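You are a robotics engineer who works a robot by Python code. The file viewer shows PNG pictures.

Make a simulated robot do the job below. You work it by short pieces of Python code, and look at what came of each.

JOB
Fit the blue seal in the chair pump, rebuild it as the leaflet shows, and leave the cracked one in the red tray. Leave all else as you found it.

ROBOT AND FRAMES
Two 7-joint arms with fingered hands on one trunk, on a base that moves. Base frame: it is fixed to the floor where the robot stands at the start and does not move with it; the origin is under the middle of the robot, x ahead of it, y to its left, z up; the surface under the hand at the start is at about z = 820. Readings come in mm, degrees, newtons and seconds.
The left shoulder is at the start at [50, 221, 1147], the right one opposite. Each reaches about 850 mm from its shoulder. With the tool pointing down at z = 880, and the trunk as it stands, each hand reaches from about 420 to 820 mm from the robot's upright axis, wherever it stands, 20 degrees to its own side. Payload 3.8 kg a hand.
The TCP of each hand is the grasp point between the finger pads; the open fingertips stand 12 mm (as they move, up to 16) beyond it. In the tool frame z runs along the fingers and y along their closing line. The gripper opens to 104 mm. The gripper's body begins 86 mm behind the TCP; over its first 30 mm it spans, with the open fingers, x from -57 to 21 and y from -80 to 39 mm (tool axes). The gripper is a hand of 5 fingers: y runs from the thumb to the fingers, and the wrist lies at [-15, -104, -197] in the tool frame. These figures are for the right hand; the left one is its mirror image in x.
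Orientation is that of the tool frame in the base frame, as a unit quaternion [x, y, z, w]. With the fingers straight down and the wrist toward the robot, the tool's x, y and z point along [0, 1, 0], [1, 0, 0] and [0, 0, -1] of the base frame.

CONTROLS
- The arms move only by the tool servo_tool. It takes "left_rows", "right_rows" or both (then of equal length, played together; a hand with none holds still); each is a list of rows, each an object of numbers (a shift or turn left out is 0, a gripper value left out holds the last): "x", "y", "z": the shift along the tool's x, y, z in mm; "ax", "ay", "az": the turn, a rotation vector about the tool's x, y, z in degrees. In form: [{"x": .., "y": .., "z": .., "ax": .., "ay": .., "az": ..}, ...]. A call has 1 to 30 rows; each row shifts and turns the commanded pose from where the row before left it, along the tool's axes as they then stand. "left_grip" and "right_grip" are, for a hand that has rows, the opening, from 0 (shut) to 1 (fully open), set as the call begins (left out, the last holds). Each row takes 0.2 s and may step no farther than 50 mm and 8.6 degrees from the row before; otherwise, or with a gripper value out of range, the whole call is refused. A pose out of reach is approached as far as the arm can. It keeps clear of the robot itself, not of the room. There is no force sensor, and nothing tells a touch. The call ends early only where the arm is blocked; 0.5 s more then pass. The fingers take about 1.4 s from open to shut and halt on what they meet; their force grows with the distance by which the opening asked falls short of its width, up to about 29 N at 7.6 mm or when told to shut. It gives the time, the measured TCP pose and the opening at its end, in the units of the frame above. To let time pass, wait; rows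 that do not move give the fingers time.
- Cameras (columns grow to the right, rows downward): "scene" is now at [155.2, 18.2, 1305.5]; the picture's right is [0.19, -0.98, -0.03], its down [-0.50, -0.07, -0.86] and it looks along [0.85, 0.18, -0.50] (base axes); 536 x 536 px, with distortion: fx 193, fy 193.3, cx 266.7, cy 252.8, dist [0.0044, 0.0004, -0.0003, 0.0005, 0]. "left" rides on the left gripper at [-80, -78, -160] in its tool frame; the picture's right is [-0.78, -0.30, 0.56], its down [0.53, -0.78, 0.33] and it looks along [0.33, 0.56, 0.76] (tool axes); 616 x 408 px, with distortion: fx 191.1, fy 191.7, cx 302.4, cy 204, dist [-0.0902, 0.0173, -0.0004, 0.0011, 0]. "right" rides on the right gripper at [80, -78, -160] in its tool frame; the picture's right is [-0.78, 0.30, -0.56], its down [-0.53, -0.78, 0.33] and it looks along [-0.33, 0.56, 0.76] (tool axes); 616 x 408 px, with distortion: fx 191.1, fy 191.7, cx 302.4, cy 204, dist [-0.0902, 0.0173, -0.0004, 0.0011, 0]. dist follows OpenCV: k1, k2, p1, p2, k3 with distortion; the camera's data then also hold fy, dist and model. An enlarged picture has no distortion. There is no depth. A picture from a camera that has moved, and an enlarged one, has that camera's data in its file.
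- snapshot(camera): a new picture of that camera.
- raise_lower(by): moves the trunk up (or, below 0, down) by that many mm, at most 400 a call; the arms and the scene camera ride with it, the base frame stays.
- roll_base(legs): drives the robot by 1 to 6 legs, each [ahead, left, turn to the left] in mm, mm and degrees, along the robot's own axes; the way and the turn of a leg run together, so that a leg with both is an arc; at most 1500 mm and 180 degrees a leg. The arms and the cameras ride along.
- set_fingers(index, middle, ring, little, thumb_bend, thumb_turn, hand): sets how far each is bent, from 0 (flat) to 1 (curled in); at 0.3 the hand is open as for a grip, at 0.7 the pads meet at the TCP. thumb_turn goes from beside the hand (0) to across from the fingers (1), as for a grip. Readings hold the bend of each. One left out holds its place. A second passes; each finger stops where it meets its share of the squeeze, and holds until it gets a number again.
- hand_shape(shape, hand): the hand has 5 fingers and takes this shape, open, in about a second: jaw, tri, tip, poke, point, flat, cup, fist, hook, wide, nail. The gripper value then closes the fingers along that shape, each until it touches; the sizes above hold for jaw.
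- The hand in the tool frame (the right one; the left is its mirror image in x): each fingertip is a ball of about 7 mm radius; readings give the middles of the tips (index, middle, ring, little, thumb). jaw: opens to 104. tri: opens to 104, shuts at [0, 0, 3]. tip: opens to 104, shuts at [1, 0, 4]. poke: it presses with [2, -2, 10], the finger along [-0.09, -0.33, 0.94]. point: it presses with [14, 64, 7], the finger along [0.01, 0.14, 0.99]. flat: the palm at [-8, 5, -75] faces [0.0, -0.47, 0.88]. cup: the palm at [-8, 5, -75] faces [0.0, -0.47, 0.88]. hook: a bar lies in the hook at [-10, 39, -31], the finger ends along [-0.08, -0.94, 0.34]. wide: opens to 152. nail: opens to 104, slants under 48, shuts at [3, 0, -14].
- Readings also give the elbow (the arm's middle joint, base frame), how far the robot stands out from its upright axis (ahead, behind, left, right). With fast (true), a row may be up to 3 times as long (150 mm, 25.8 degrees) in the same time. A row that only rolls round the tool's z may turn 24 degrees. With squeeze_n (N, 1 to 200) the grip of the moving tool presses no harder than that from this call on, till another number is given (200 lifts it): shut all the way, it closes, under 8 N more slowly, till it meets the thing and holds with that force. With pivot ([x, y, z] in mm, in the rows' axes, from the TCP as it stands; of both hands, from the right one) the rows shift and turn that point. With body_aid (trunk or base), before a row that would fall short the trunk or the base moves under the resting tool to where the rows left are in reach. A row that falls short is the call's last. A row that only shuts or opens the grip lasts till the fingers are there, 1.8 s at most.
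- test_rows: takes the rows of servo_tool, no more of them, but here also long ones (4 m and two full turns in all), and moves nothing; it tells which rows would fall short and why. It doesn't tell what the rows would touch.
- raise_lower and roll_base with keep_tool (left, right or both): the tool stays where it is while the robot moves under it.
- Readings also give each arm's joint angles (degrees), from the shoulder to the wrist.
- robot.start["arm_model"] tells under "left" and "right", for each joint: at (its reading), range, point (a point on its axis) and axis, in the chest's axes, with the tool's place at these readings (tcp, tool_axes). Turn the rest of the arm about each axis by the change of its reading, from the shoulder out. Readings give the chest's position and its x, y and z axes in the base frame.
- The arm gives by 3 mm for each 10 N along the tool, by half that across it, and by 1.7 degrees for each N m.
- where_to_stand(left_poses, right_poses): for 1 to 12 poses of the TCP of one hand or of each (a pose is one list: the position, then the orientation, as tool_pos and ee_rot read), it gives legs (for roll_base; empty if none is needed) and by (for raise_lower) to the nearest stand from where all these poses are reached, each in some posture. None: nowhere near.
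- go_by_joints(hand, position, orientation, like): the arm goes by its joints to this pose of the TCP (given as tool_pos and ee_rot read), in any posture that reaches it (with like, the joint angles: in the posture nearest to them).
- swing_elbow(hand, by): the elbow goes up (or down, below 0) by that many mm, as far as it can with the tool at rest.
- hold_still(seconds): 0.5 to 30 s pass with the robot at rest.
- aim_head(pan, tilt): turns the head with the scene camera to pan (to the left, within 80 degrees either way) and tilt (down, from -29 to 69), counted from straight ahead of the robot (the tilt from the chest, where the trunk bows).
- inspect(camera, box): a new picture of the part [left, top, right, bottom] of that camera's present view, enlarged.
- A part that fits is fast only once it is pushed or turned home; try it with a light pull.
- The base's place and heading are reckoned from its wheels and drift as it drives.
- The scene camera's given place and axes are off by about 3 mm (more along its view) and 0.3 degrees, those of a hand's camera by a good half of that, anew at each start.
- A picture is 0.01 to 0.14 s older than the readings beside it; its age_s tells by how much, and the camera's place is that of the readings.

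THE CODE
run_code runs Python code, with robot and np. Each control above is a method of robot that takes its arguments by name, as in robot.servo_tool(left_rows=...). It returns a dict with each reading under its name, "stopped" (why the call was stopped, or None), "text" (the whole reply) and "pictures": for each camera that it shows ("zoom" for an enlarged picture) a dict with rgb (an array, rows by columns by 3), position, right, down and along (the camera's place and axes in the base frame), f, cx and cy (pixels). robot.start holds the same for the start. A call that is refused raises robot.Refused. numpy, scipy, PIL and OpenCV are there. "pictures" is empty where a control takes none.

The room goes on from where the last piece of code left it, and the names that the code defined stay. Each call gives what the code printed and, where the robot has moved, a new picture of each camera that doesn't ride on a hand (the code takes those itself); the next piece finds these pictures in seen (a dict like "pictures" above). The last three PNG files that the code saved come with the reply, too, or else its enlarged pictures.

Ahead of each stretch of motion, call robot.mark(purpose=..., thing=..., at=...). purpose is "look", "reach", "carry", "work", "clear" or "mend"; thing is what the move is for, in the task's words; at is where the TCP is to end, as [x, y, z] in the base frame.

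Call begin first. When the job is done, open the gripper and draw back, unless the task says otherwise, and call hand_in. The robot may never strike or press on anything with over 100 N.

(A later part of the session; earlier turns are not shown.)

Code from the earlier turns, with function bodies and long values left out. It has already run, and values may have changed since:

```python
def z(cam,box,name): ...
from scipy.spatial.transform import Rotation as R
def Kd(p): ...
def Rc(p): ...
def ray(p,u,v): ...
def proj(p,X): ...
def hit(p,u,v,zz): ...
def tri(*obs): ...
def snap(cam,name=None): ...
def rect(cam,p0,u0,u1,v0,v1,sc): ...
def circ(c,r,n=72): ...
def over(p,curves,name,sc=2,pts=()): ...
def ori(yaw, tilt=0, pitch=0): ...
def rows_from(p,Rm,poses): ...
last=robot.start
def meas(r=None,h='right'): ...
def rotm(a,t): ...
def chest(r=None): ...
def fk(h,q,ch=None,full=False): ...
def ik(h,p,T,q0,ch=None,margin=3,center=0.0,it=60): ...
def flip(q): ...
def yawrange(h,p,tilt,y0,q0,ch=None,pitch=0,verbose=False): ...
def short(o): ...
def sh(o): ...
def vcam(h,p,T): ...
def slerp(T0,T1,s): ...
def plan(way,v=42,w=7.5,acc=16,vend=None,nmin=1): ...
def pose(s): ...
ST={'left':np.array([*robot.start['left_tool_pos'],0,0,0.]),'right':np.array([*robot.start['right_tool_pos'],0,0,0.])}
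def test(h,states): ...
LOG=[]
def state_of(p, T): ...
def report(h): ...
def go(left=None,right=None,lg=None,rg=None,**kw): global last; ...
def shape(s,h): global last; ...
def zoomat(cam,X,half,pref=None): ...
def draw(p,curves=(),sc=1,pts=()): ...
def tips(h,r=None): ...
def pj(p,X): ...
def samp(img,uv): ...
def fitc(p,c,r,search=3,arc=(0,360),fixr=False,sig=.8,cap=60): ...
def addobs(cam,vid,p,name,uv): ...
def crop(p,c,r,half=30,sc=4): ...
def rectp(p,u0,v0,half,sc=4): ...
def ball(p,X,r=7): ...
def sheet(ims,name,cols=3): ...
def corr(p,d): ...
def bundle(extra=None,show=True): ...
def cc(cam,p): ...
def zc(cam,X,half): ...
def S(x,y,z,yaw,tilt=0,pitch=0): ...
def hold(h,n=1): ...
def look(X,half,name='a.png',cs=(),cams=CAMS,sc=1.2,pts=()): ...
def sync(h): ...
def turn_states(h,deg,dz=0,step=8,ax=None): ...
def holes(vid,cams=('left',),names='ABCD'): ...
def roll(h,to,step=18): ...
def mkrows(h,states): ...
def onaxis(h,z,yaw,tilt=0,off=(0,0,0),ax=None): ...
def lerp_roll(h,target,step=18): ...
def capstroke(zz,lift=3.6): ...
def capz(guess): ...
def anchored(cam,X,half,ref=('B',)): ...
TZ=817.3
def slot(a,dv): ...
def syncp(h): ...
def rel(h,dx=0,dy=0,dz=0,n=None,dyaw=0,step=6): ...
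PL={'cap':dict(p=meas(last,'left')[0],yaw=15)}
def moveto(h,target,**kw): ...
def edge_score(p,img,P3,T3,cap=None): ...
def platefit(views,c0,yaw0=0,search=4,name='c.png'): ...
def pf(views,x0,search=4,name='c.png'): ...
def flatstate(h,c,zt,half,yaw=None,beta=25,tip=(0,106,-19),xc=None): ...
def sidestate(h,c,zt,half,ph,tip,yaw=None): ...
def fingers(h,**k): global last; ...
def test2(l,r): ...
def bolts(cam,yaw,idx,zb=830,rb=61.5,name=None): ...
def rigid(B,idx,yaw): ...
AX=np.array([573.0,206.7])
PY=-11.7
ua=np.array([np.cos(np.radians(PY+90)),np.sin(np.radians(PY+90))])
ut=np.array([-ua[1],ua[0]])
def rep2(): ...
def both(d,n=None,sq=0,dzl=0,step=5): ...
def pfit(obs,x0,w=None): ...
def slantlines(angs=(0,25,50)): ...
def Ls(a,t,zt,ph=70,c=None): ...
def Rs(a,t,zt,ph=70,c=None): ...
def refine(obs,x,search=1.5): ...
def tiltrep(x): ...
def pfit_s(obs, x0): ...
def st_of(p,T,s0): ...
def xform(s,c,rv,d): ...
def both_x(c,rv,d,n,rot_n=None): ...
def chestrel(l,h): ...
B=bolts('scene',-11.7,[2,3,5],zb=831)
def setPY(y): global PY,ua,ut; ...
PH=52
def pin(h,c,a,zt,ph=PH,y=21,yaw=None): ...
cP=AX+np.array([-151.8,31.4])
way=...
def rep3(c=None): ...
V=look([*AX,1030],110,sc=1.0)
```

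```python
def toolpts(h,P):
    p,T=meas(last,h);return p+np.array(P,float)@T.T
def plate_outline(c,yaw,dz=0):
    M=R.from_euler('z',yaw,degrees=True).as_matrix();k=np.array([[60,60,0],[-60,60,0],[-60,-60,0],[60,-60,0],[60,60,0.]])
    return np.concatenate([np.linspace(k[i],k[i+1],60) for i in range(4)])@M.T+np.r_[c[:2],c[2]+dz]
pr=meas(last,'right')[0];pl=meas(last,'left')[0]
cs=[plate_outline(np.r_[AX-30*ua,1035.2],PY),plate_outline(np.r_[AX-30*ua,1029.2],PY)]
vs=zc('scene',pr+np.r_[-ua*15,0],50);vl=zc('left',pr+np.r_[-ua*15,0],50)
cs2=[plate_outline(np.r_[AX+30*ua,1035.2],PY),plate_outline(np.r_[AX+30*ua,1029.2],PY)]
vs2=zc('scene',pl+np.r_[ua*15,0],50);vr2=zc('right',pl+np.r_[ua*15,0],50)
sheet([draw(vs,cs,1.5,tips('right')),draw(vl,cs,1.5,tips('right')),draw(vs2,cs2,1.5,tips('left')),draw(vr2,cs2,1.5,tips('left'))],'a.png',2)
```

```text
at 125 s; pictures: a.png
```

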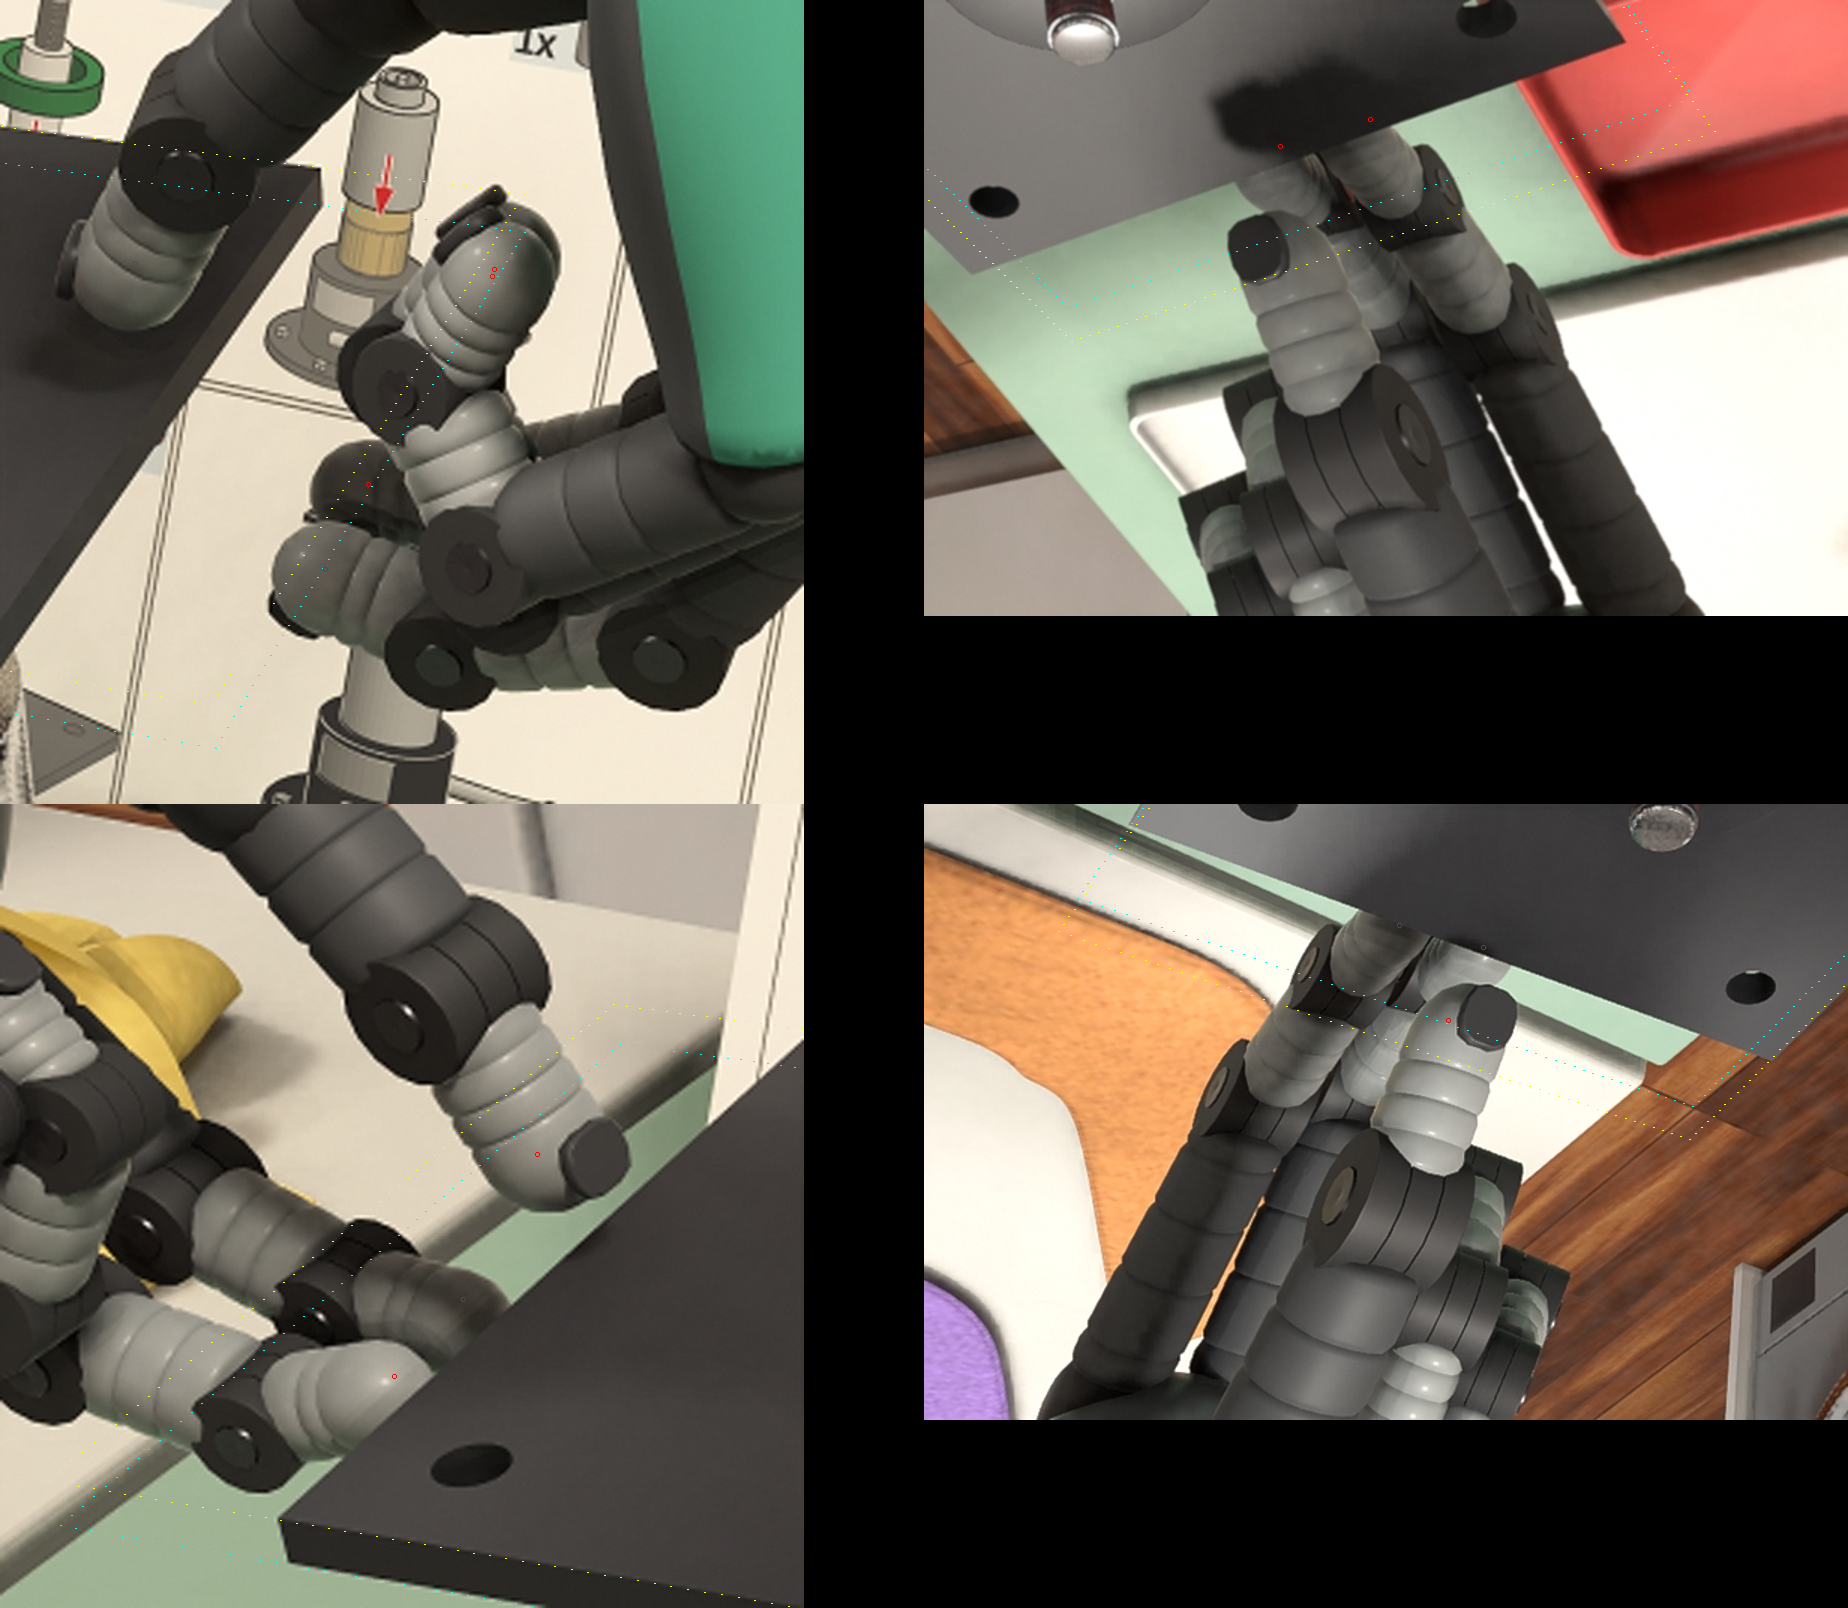

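```python
def toolhit(h,p,u,v,xp):
    o,w=ray(p,u,v);P,T=meas(last,h);o=T.T@(o-P);w=T.T@w;return o+w*(xp-o[0])/w[0]
for nm,uv,xp in [('mid DIP',(437,663),-17.5),('mid PIP',(658,658),-18.5),('mid tip',(320,578),-9.5),('little PIP',(470,568),-46),('little DIP',(397,392),-45),('ring DIP',(385,368),-28),('ring PIP',(497,600),-28),('thumb IP',(184,176),-9),('thumb tip',(135,275),0)]:
    print(nm,toolhit('right',vs,uv[0]/1.5,uv[1]/1.5,xp))
print(last['right_fingertips'])
for nm,uv,xp in [('idx DIP',(305,1318),0),('idx PIP',(140,1232),0),('mid DIP',(235,1447),17),('mid tip',(385,1390),9),('thumb IP',(393,1020),9),('thumb tip',(535,1155),0)]:
    print(nm,toolhit('left',vs2,uv[0]/1.5,(uv[1]-804)/1.5,xp))
print(last['left_fingertips'])
```

```text
mid DIP [-17.5  35.5  -7.1]
mid PIP [-18.5  47.5 -33.8]
mid tip [-9.5 21.4  4.6]
little PIP [-46.   16.1 -40.6]
little DIP [-45.   -5.5 -47.3]
ring DIP [-28.   -3.6 -36.2]
ring PIP [-28.   27.8 -27.7]
thumb IP [ -9.  -31.1 -17.9]
thumb tip [  0.  -22.    3.8]
[[9.5, 19.8, 3.5], [-8.4, 21.1, 3.9], [-25.2, -6.4, -54.4], [-36.9, -9.2, -61.1], [1.0, -22.9, 3.4]]
idx DIP [  0.   30.2 -11.3]
idx PIP [  0.   36.5 -34.4]
mid DIP [17.  37.5 -6.3]
mid tip [ 9.  21.6  3.7]
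thumb IP [  9.  -28.3 -18.9]
thumb tip [  0.  -16.8   1.6]
[[-7.6, 18.1, 2.5], [8.9, 18.8, 3.7], [24.8, -7.0, -57.6], [36.9, -7.6, -62.7], [-1.0, -16.1, 1.6]]
at 125 s; pictures: none, as the robot has not moved
```

```python
go(left=rel('left',*(-33*ua),0.7,n=5),right=rel('right',*(33.5*ua),0.7,n=5));rep3()
go(left=hold('left'),right=hold('right'),lg=0,rg=0,squeeze_n=14);rep3()
V=look([*AX,1035],90,sc=1.0)
print(pf([(V['scene'],'ABD')],[*AX,1035.2,0,0,6.7],5))
```

```text
left t 126.9 pos [ 578.7  249.1 1037.2] err [0.6 0.5 1. ] rot err [ 0.1  0.1 -0.1] w 27.7 q [ 120.   48. -110.   69.  119.  -89.  103.] stopped None
right t 126.9 pos [ 568.6  166.3 1037.2] err [-0.4  1.1  1. ] rot err [-0.1  0.3 -0.1] w 27.8 q [109.  -4. -90.  51. -74.  83. -28.] stopped None
left tips a [52.6 52.9 26.9] t [-10.    8.4  -1.4] z [1018.3 1017.8 1052.4] w 27.7
right tips a [-51.1 -50.6 -25.3] t [-8.9  8.5 -0.1] z [1017.9 1018.2 1053.9] w 27.8
left t 129.6 pos [ 579.1  249.2 1038.3] err [1.  0.6 2.1] rot err [-0.3  0.1  0.1] w 7.2 q [ 120.   48. -110.   69.  120.  -89.  103.] stopped None
right t 129.6 pos [ 569.2  167.3 1036.5] err [0.2 2.1 0.3] rot err [ 0.3  0.2 -0.2] w 8.7 q [108.  -3. -90.  52. -74.  83. -28.] stopped None
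left tips a [48.3 46.7 38.2] t [-9.   7.8 -2. ] z [1025.5 1026.1 1041.4] w 7.2
right tips a [-45.1 -43.1 -33.1] t [-10.5   8.5  -0.2] z [1024.1 1025.5 1042. ] w 8.7
(array([ 573.8,  207. , 1034.8,   -0. ,    0.1,    7.2]), array([ 0.,  0.,  0.,  0.,  0., -0.]))
at 130 s; pictures: scene, a.png, c.png
```

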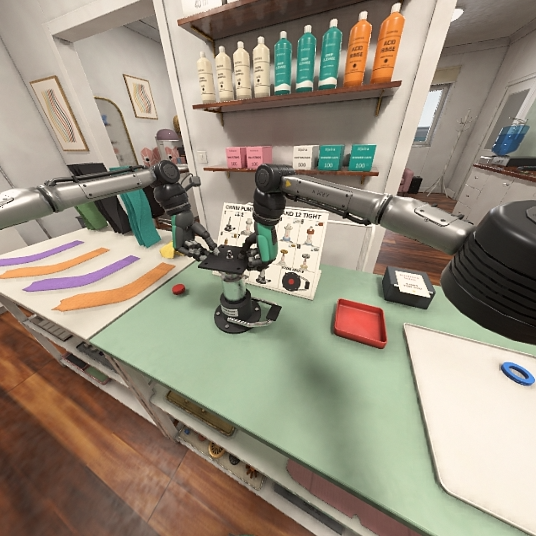

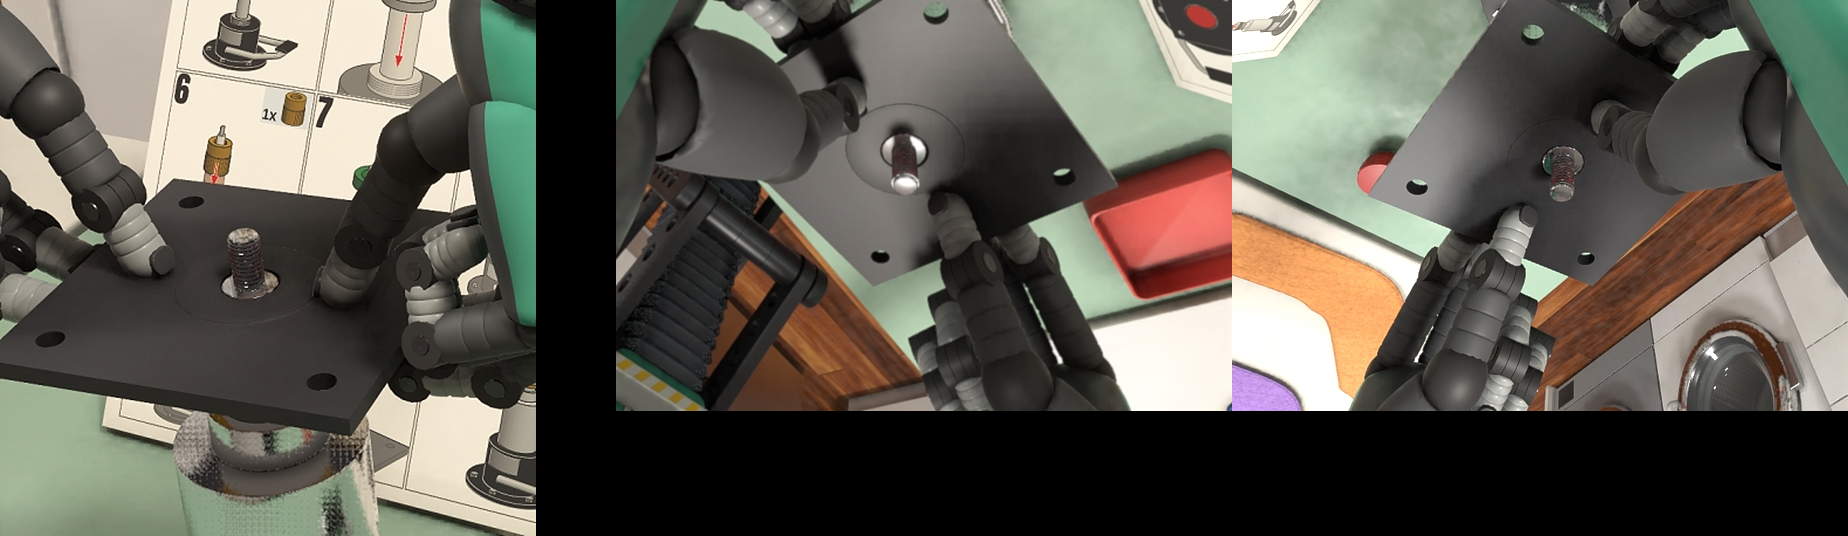

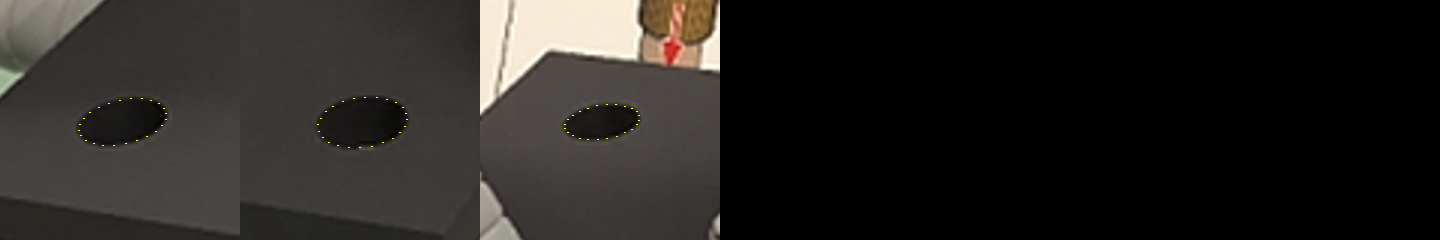

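```python
robot.mark(purpose='carry',thing='seat plate',at=[*(cP+ua*43),850])
go(**both([0,0,14],n=4));rep3()
V=look([*AX,1045],90,sc=1.0)
x,res=pf([(V['scene'],'ABD'),(V['left'],'ACD'),(V['right'],'ACD')],[*AX,1046,0,0,7],6);print(res);tiltrep(x)
```

```text
left t 130.9 pos [ 579.8  248.2 1052.7] err [ 1.7 -0.4  2.5] rot err [-0.3  0.2 -0. ] w 7.1 q [ 121.   47. -109.   68.  120.  -91.  103.] stopped None
right t 130.9 pos [ 568.1  166.  1050.5] err [-0.9  0.8  0.3] rot err [ 0.3  0.2 -0.2] w 8.6 q [110.  -4. -89.  51. -74.  84. -28.] stopped None
left tips a [47.3 45.8 37.3] t [-9.8  7.  -2.8] z [1039.9 1040.5 1055.8] w 7.1
right tips a [-46.5 -44.5 -34.5] t [-9.6  9.4  0.7] z [1038.1 1039.5 1056. ] w 8.6
[-0.3  0.1 -0.4 -0.   0.3 -5.3 -0.2  8.9  1.1 -0.9  0.4 -2.1  0.2 -2.2  0.5  0.6  0.3  0. ]
centre [ 573.7  206.7 1050.9] left up 0.2 near up -1.5 yaw -6.3
at 131 s; pictures: scene, a.png, c.png
```

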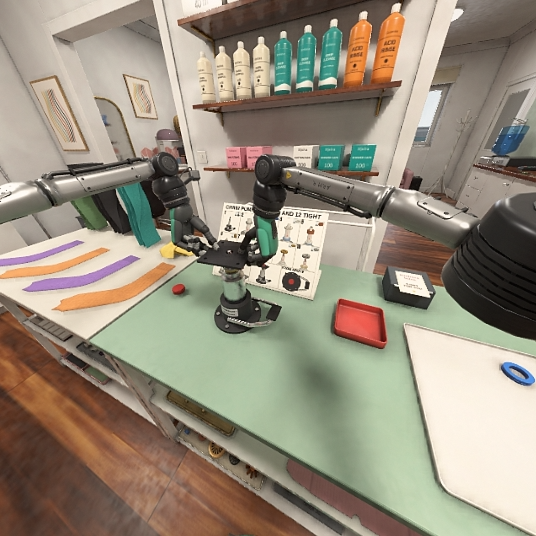

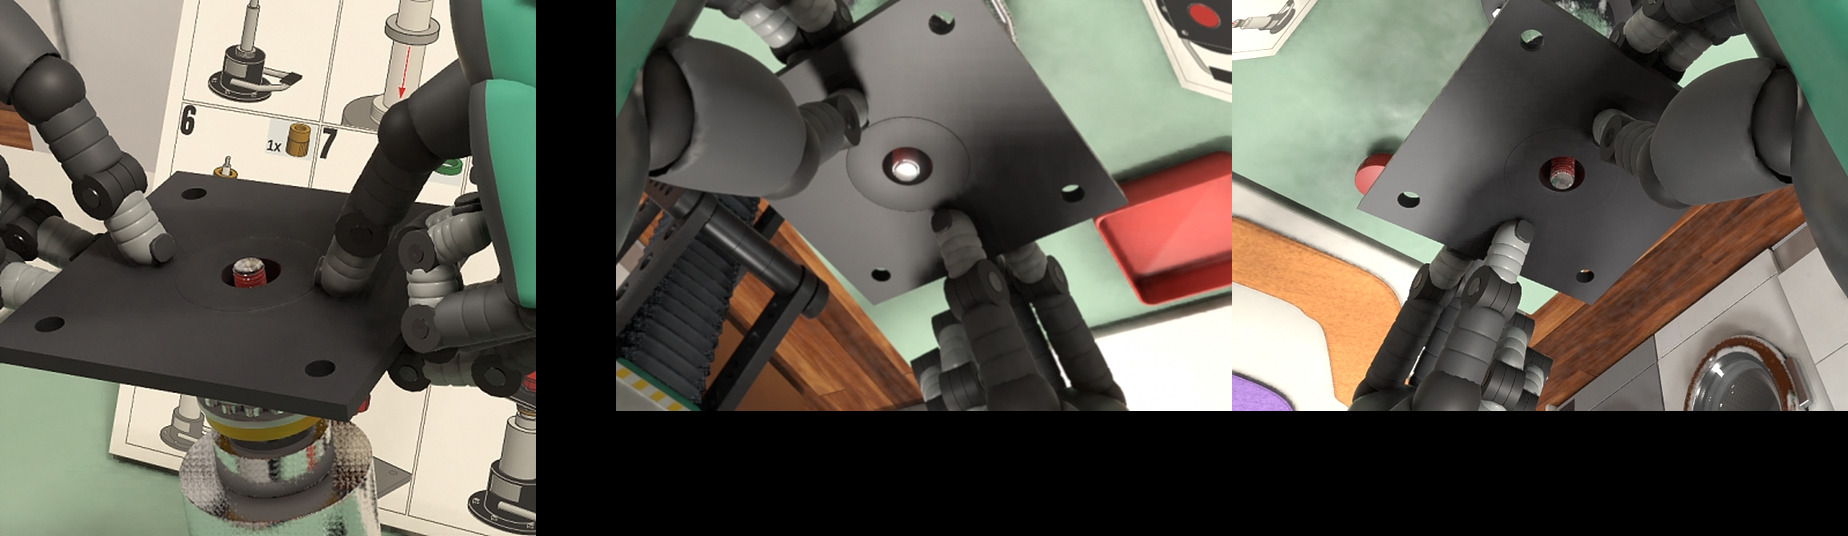

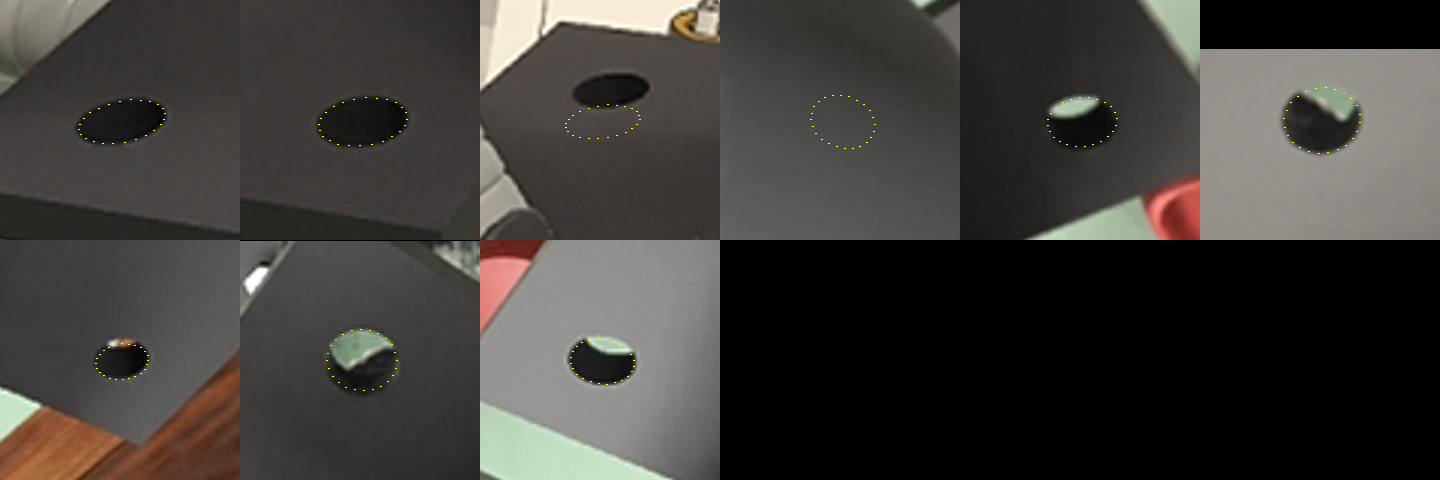

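```python
def rigid_path(c0,way,**kw):
    """way: [dx,dy,dz,yaw,rx,ry] offsets of the carried centre; both hands move as one body"""
    ss=plan([np.zeros(6)]+[np.array(w,float) for w in way],**kw);out={}
    for h in ('left','right'):
        out[h]=[]
        for s in ss:
            M=R.from_euler('z',s[3],degrees=True)*R.from_rotvec(np.radians([s[4],s[5],0]))
            out[h].append(xform(ST[h],np.array(c0,float),M.as_rotvec(degrees=True),s[:3]))
    return out
c0=np.array([*AX,1049.2]);d=cP-AX;rv=1.8*ua
dzT=(TZ+1.5+38)-1049.2
st=rigid_path(c0,[[0,0,34,0,*rv],[*(d*.5),32,-2,*rv],[*d,-90,-5.5,*rv],[*d,dzT,-5.5,*rv]],v=26,acc=7)
print(len(st['left']),test2(st['left'],st['right'])[:120])
go(**st);setPY(-11.7);rep3(cP)
V=look([*cP,850],90,sc=1.0)
V2=look([*AX,1020],45,'b.png',cams=['scene'],sc=1.5,cs=[circ([*AX,1015.5],22),circ([*AX,1003.5],22),circ([*AX,1035],9)])
```

```text
17 every row is in reach
left fingertips at the last pose, as now bent (base frame): [[439.0, 282.0, 846.0], [423.0, 285.0,
left t 134.6 pos [430.2 279.1 859.6] err [-0.1 -0.2  1.8] rot err [-0.3  0.1  0.3] w 8.2 q [ 112.   75. -120.  105.  105.  -71.  103.] stopped None
right t 134.6 pos [412.5 198.5 857.9] err [-0.8  1.4  0.1] rot err [-0.1  0.1  0.2] w 7.6 q [ 100.    2. -105.   91.  -89.   60.   10.] stopped None
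left tips a [47.4 46.5 36.9] t [-7.7 10.6  0.5] z [846.6 847.2 863.1] w 8.2
right tips a [-45.  -44.2 -34.8] t [-6.7  9.7  0.6] z [845.4 847.2 862. ] w 7.6
at 135 s; pictures: scene, a.png, b.png
```

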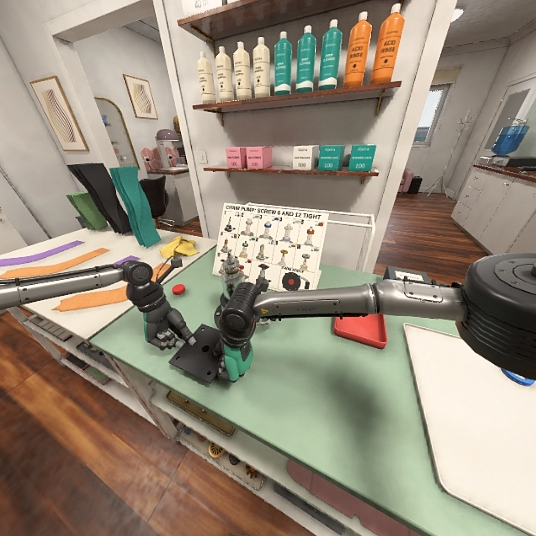

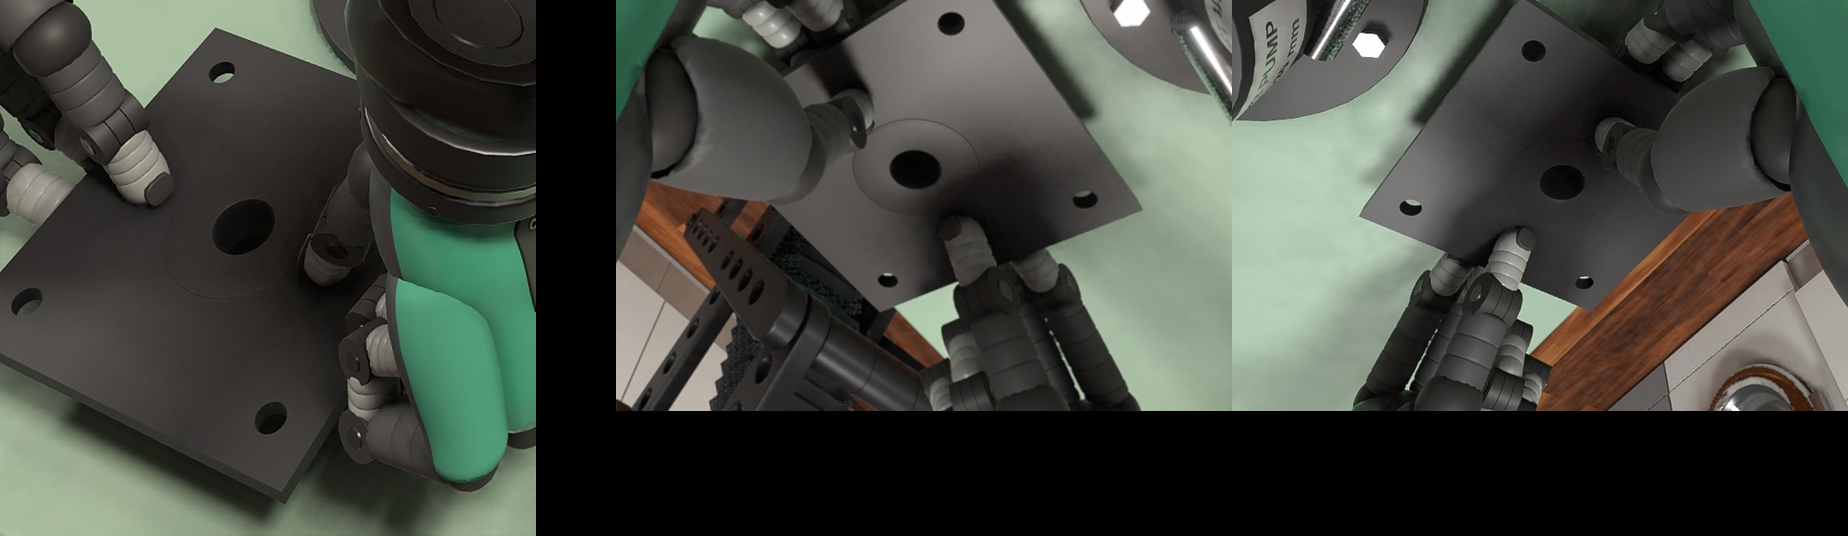

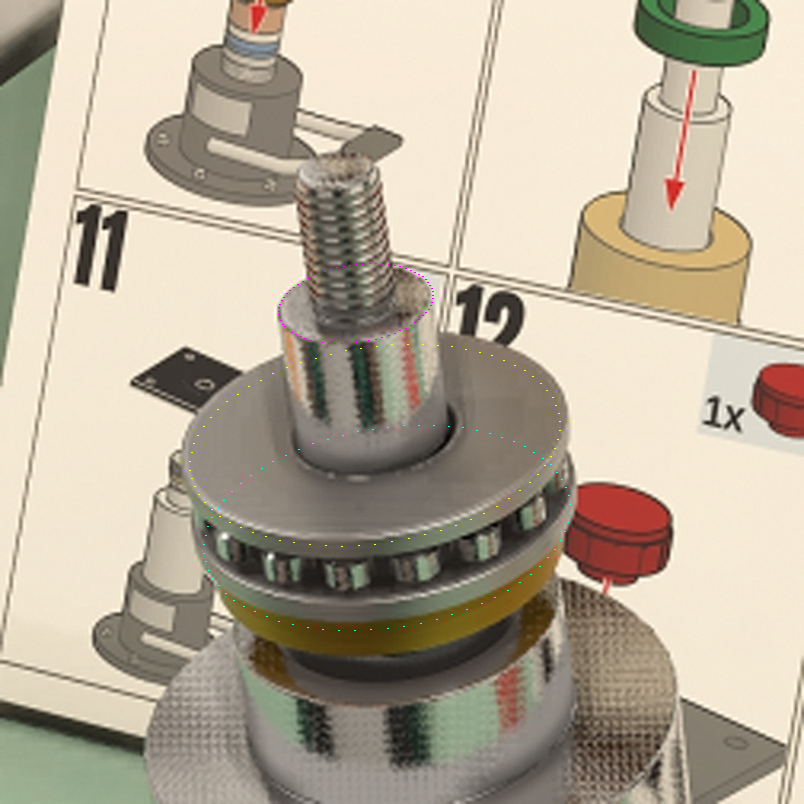

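```python
ST['left'][2]+=1.5
TH=818.7
seq=[(51,TH+17,49),(52,TH+13.5,45),(53,TH+10.5,41),(54,TH+9,38),(56,TH+8.7,38)]
out=[(60,TH+8.7,38),(65,TH+8.7,38),(71,TH+8.7,38),(78,TH+9,38)]
W={h:[pin(h,cP,a,z_,ph,y=18) for a,z_,ph in seq+out] for h in ('left','right')}
t=test2(W['left'],W['right']);print(t[:300])
if t.startswith('every'):
    go(left=hold('left'),right=hold('right'),lg=.21,rg=.21);rep3(cP)
    go(left=W['left'][:5],right=W['right'][:5]);rep3(cP)
    V=look([*cP,840],90,sc=1.0)
```

```text
every row is in reach
left fingertips at the last pose, as now bent (base frame): [[445.0, 308.0, 830.0], [427.0, 311.0, 831.0], [419.0, 344.0, 896.0], [407.0, 348.0, 901.0], [434.0, 297.0, 843.0]]
right fingertips at the last pose, as now bent (base frame): [[414.0, 165.0, 831.0], [398.0, 170.0, 83
left t 136.1 pos [430.6 278.7 859.2] err [ 0.3 -0.6 -0.1] rot err [0.1 0.  0.3] w 26.8 q [ 112.   75. -120.  105.  105.  -71.  103.] stopped None
right t 136.1 pos [412.4 198.9 857.5] err [-0.9  1.8 -0.3] rot err [ 0.3  0.  -0.2] w 27.4 q [  99.    3. -105.   91.  -90.   60.   10.] stopped None
left tips a [52.6 51.4 27.8] t [-8.9  8.9 -1.5] z [838.2 840.1 872.8] w 26.8
right tips a [-51.7 -49.4 -25.9] t [-8.   9.9  0.9] z [836.5 839.1 870.6] w 27.4
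left t 137.8 pos [430.9 279.7 841.3] err [ 0.2 -1.7 -0.3] rot err [ 0.4 -0.   0.4] w 21.6 q [ 113.   73. -122.  112.   88.  -72.  117.] stopped None
right t 137.8 pos [411.8 196.2 842.4] err [-0.9  1.6  0.8] rot err [ 0.4  0.1 -0. ] w 22.9 q [  96.   -7. -102.   79.  -90.   76.    8.] stopped None
left tips a [55.9 53.7 26.3] t [-8.6  8.1 -1.4] z [826.5 829.4 849.4] w 21.6
right tips a [-56.4 -53.9 -25.9] t [-6.8  9.   1.4] z [826.8 829.8 851.7] w 22.9
at 138 s; pictures: scene, a.png
```

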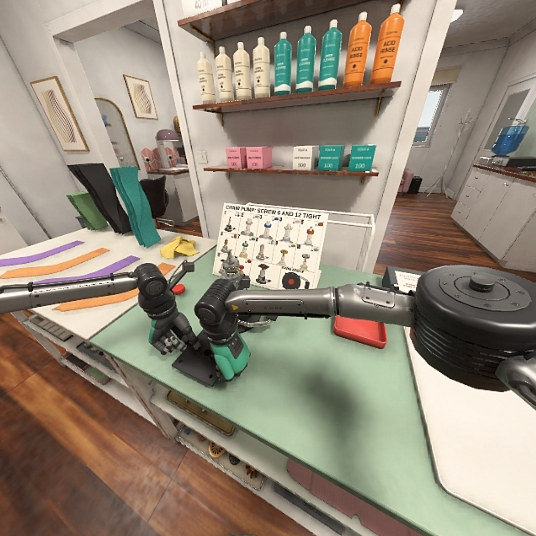

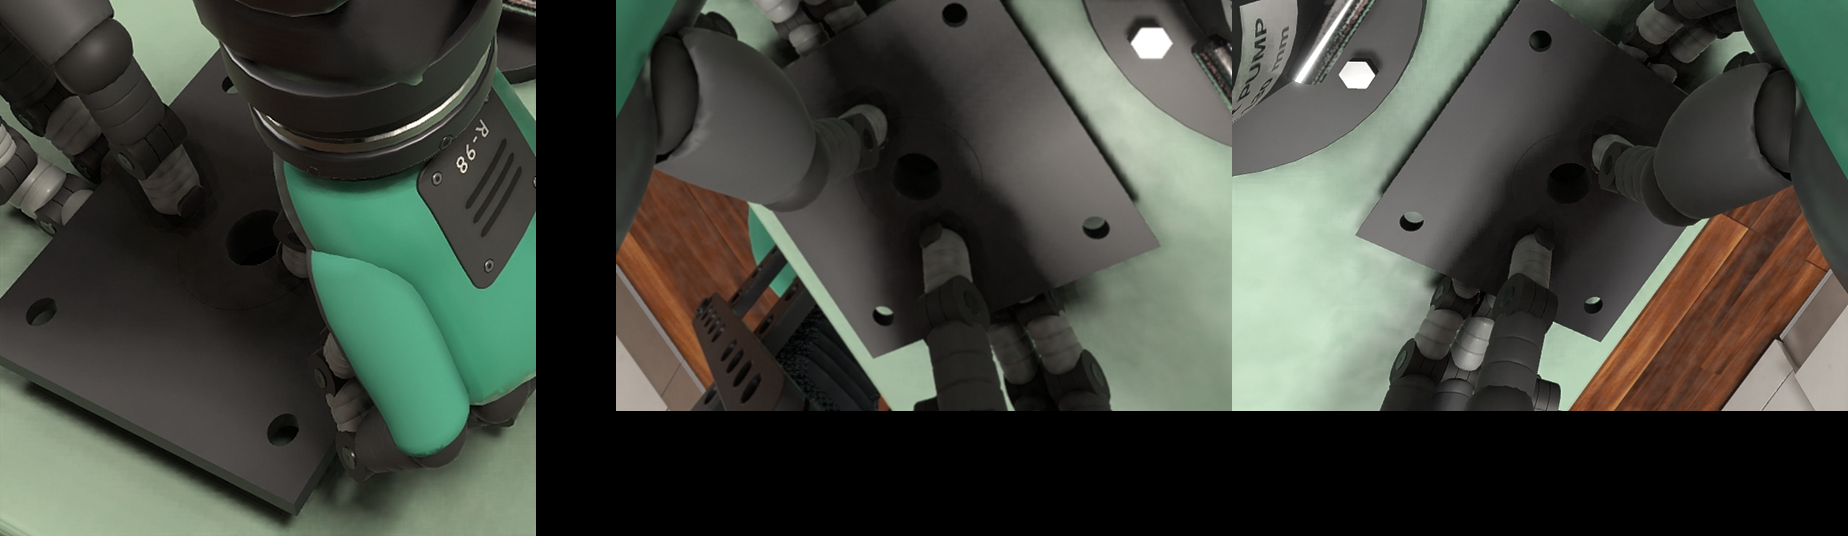

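```python
robot.mark(purpose='clear',thing='seat plate',at=list(W['left'][-1][:3]))
go(left=W['left'][5:],right=W['right'][5:]);rep3(cP)
PL['plate']=dict(left=ST['left'].copy(),right=ST['right'].copy())
robot.mark(purpose='reach',thing='bearing',at=[*AX,1017.5])
sl=plan([ST['left'],S(445,322,900,70,0,32),S(520,285,1070,25,0,8),S(*AX,1082,-10),S(*AX,1045,-12)],acc=14,vend=10)
PARK=S(590,-110,1010,0,45)
sr=plan([ST['right'],S(405,150,900,-92,4,34),S(470,20,980,-50,22,18),PARK],acc=14)
t=test2(sl,sr);print(t[:200])
if t.startswith('every'):
    go(left=sl,right=sr,lg=0.64,rg=0.64)
    cs=[circ([*AX,1015.5],22.5),circ([*AX,1035],9),circ([*AX,1053.3],5)]
    V=look([*AX,1025],50,sc=1.0,cs=cs)
    V2=look([*cP,837],90,'b.png',cams=['scene'],sc=1.0)
    x,res=pf([(V2['scene'],'ABCD')],[*cP,837,0,0,1],9);print(res);tiltrep(x)
```

```text
left t 139.4 pos [434.5 300.5 842.9] err [-0.6 -2.4  1. ] rot err [ 0.4 -0.1  0.4] w 23.7 q [ 113.   75. -121.  110.   89.  -73.  113.] stopped None
right t 139.4 pos [408.2 173.9 842.9] err [-0.   0.8  1. ] rot err [-0.  -0.  -0.2] w 24.6 q [ 92.  -2. -98.  85. -96.  81.   9.] stopped None
left tips a [75.7 77.5 47.4] t [-9.3  8.8 -0.7] z [828.8 826.5 851. ] w 23.7
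right tips a [-79.9 -76.8 -48.4] t [-8.4  8.1  0.4] z [826.5 828.2 852.1] w 24.6
every row is in reach
left fingertips at the last pose, as now bent (base frame): [[590.0, 194.0, 1040.0], [595.0, 211.0, 1040.0], [572.0, 233.0, 1100.0], [573.0, 244.0, 1106.0], [556.0, 210.0, 1041.0
left t 144.3 pos [ 575.2  206.9 1044.2] err [ 2.2  0.2 -0.8] rot err [0.3 0.1 0.4] w 66.9 q [ 122.   57. -104.  102.   82.  -62.   38.] stopped None
right t 144.3 pos [ 591.9 -109.4 1009.8] err [ 1.9  0.6 -0.2] rot err [-0.2 -0.2 -0.1] w 67.7 q [ 102.   59.  -96.  102.  -88.   31. -123.] stopped None
[ 0.  0. -0. -0.  0.  0. -0. -0.]
centre [420.5 241.  837.4] left up -0.1 near up 0.2 yaw -12.1
at 144 s; pictures: scene, a.png, b.png, c.png
```

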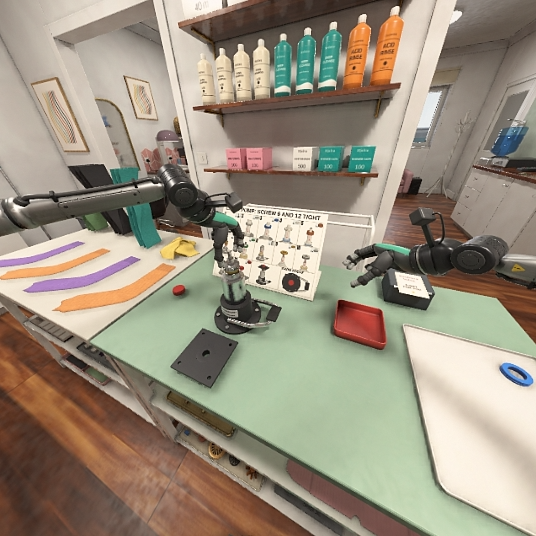

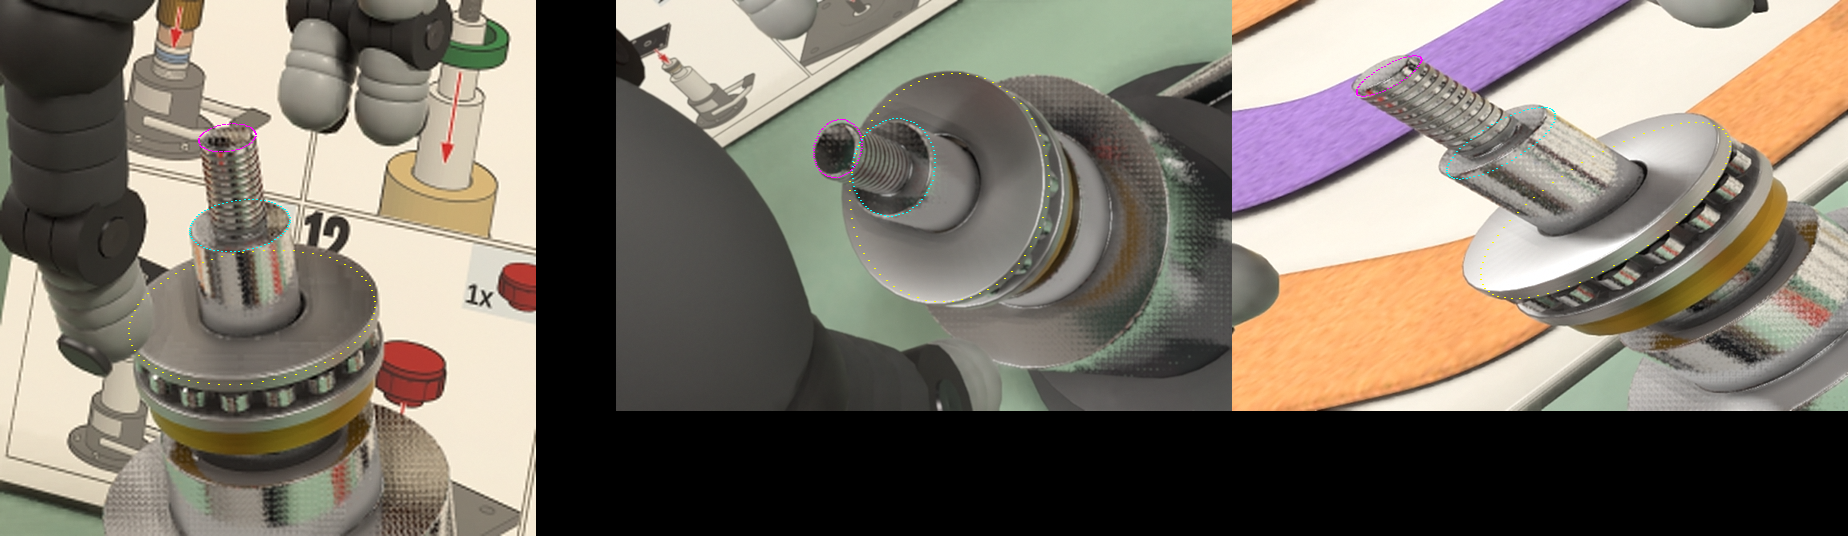

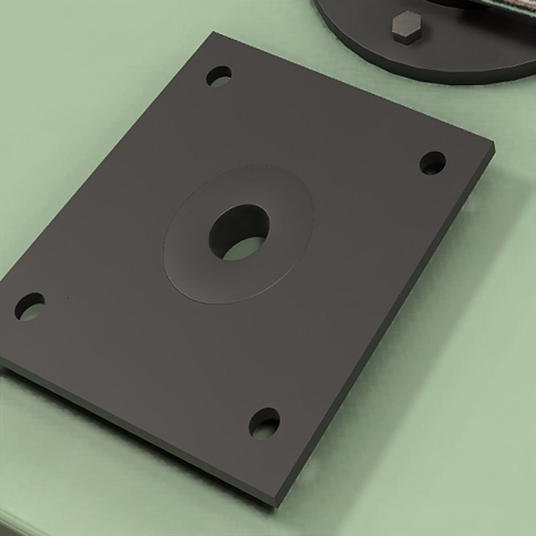

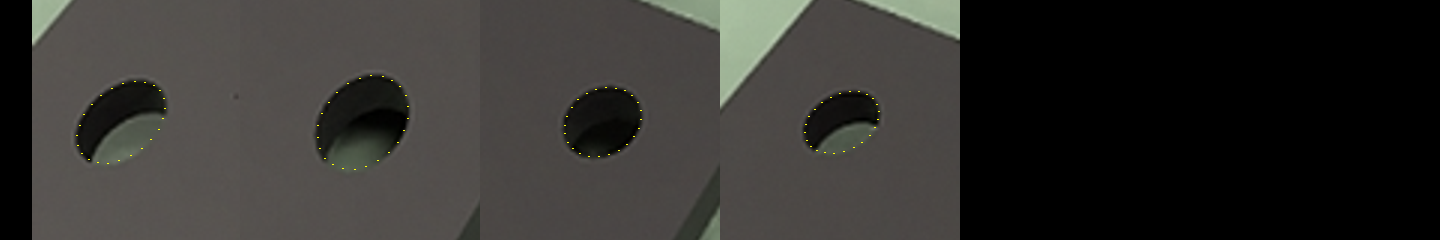

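```python
PL['plate']['c']=x
def soft(h,k=0.7):
    p,T=meas(last,h); ST[h][:3]+=k*(p-ST[h][:3])
soft('left')
go(left=plan([ST['left'],S(*AX,1017.7,-12)],acc=9,vend=6))
go(left=hold('left'),lg=0,squeeze_n=10)
print(last['left_fingertips'])
V=look([*AX,1012],45,sc=1.0,cs=[circ([*AX,1015.5],22.5)])
robot.mark(purpose='carry',thing='bearing',at=[398,100,830])
go(left=rel('left',dz=12,n=3))
print(last['left_fingertips'])
V2=look([*AX,1020],45,'b.png',sc=1.0,cs=[circ([*AX,1027.5],22.5)])
```

```text
left t 145.4 pos [ 571.9  206.9 1017.8] err [-1.1  0.2  0.1] rot err [0.3 0.1 0.4] w 66.9 q [ 122.   57. -108.  104.   80.  -59.   39.] stopped None
left t 147.5 pos [ 573.   206.6 1016.8] err [ 0.  -0.1 -0.9] rot err [ 0.2 -0.   0.4] w 35.9 q [ 122.   57. -108.  104.   80.  -59.   39.] stopped None
[[-9.2, 23.6, 3.9], [9.3, 24.0, 3.9], [25.2, -7.5, -60.5], [36.5, -6.8, -67.4], [-0.1, -26.9, 3.1]]
left t 148.6 pos [ 572.6  205.9 1026.4] err [-0.4 -0.8 -3.3] rot err [0.3 0.1 0.4] w 35.9 q [ 123.   57. -107.  104.   81.  -61.   39.] stopped None
[[-9.2, 23.6, 3.9], [9.3, 24.0, 3.9], [24.4, -3.5, -65.2], [36.8, -4.4, -70.2], [-0.3, -25.4, 2.6]]
at 149 s; pictures: scene, a.png, b.png
```

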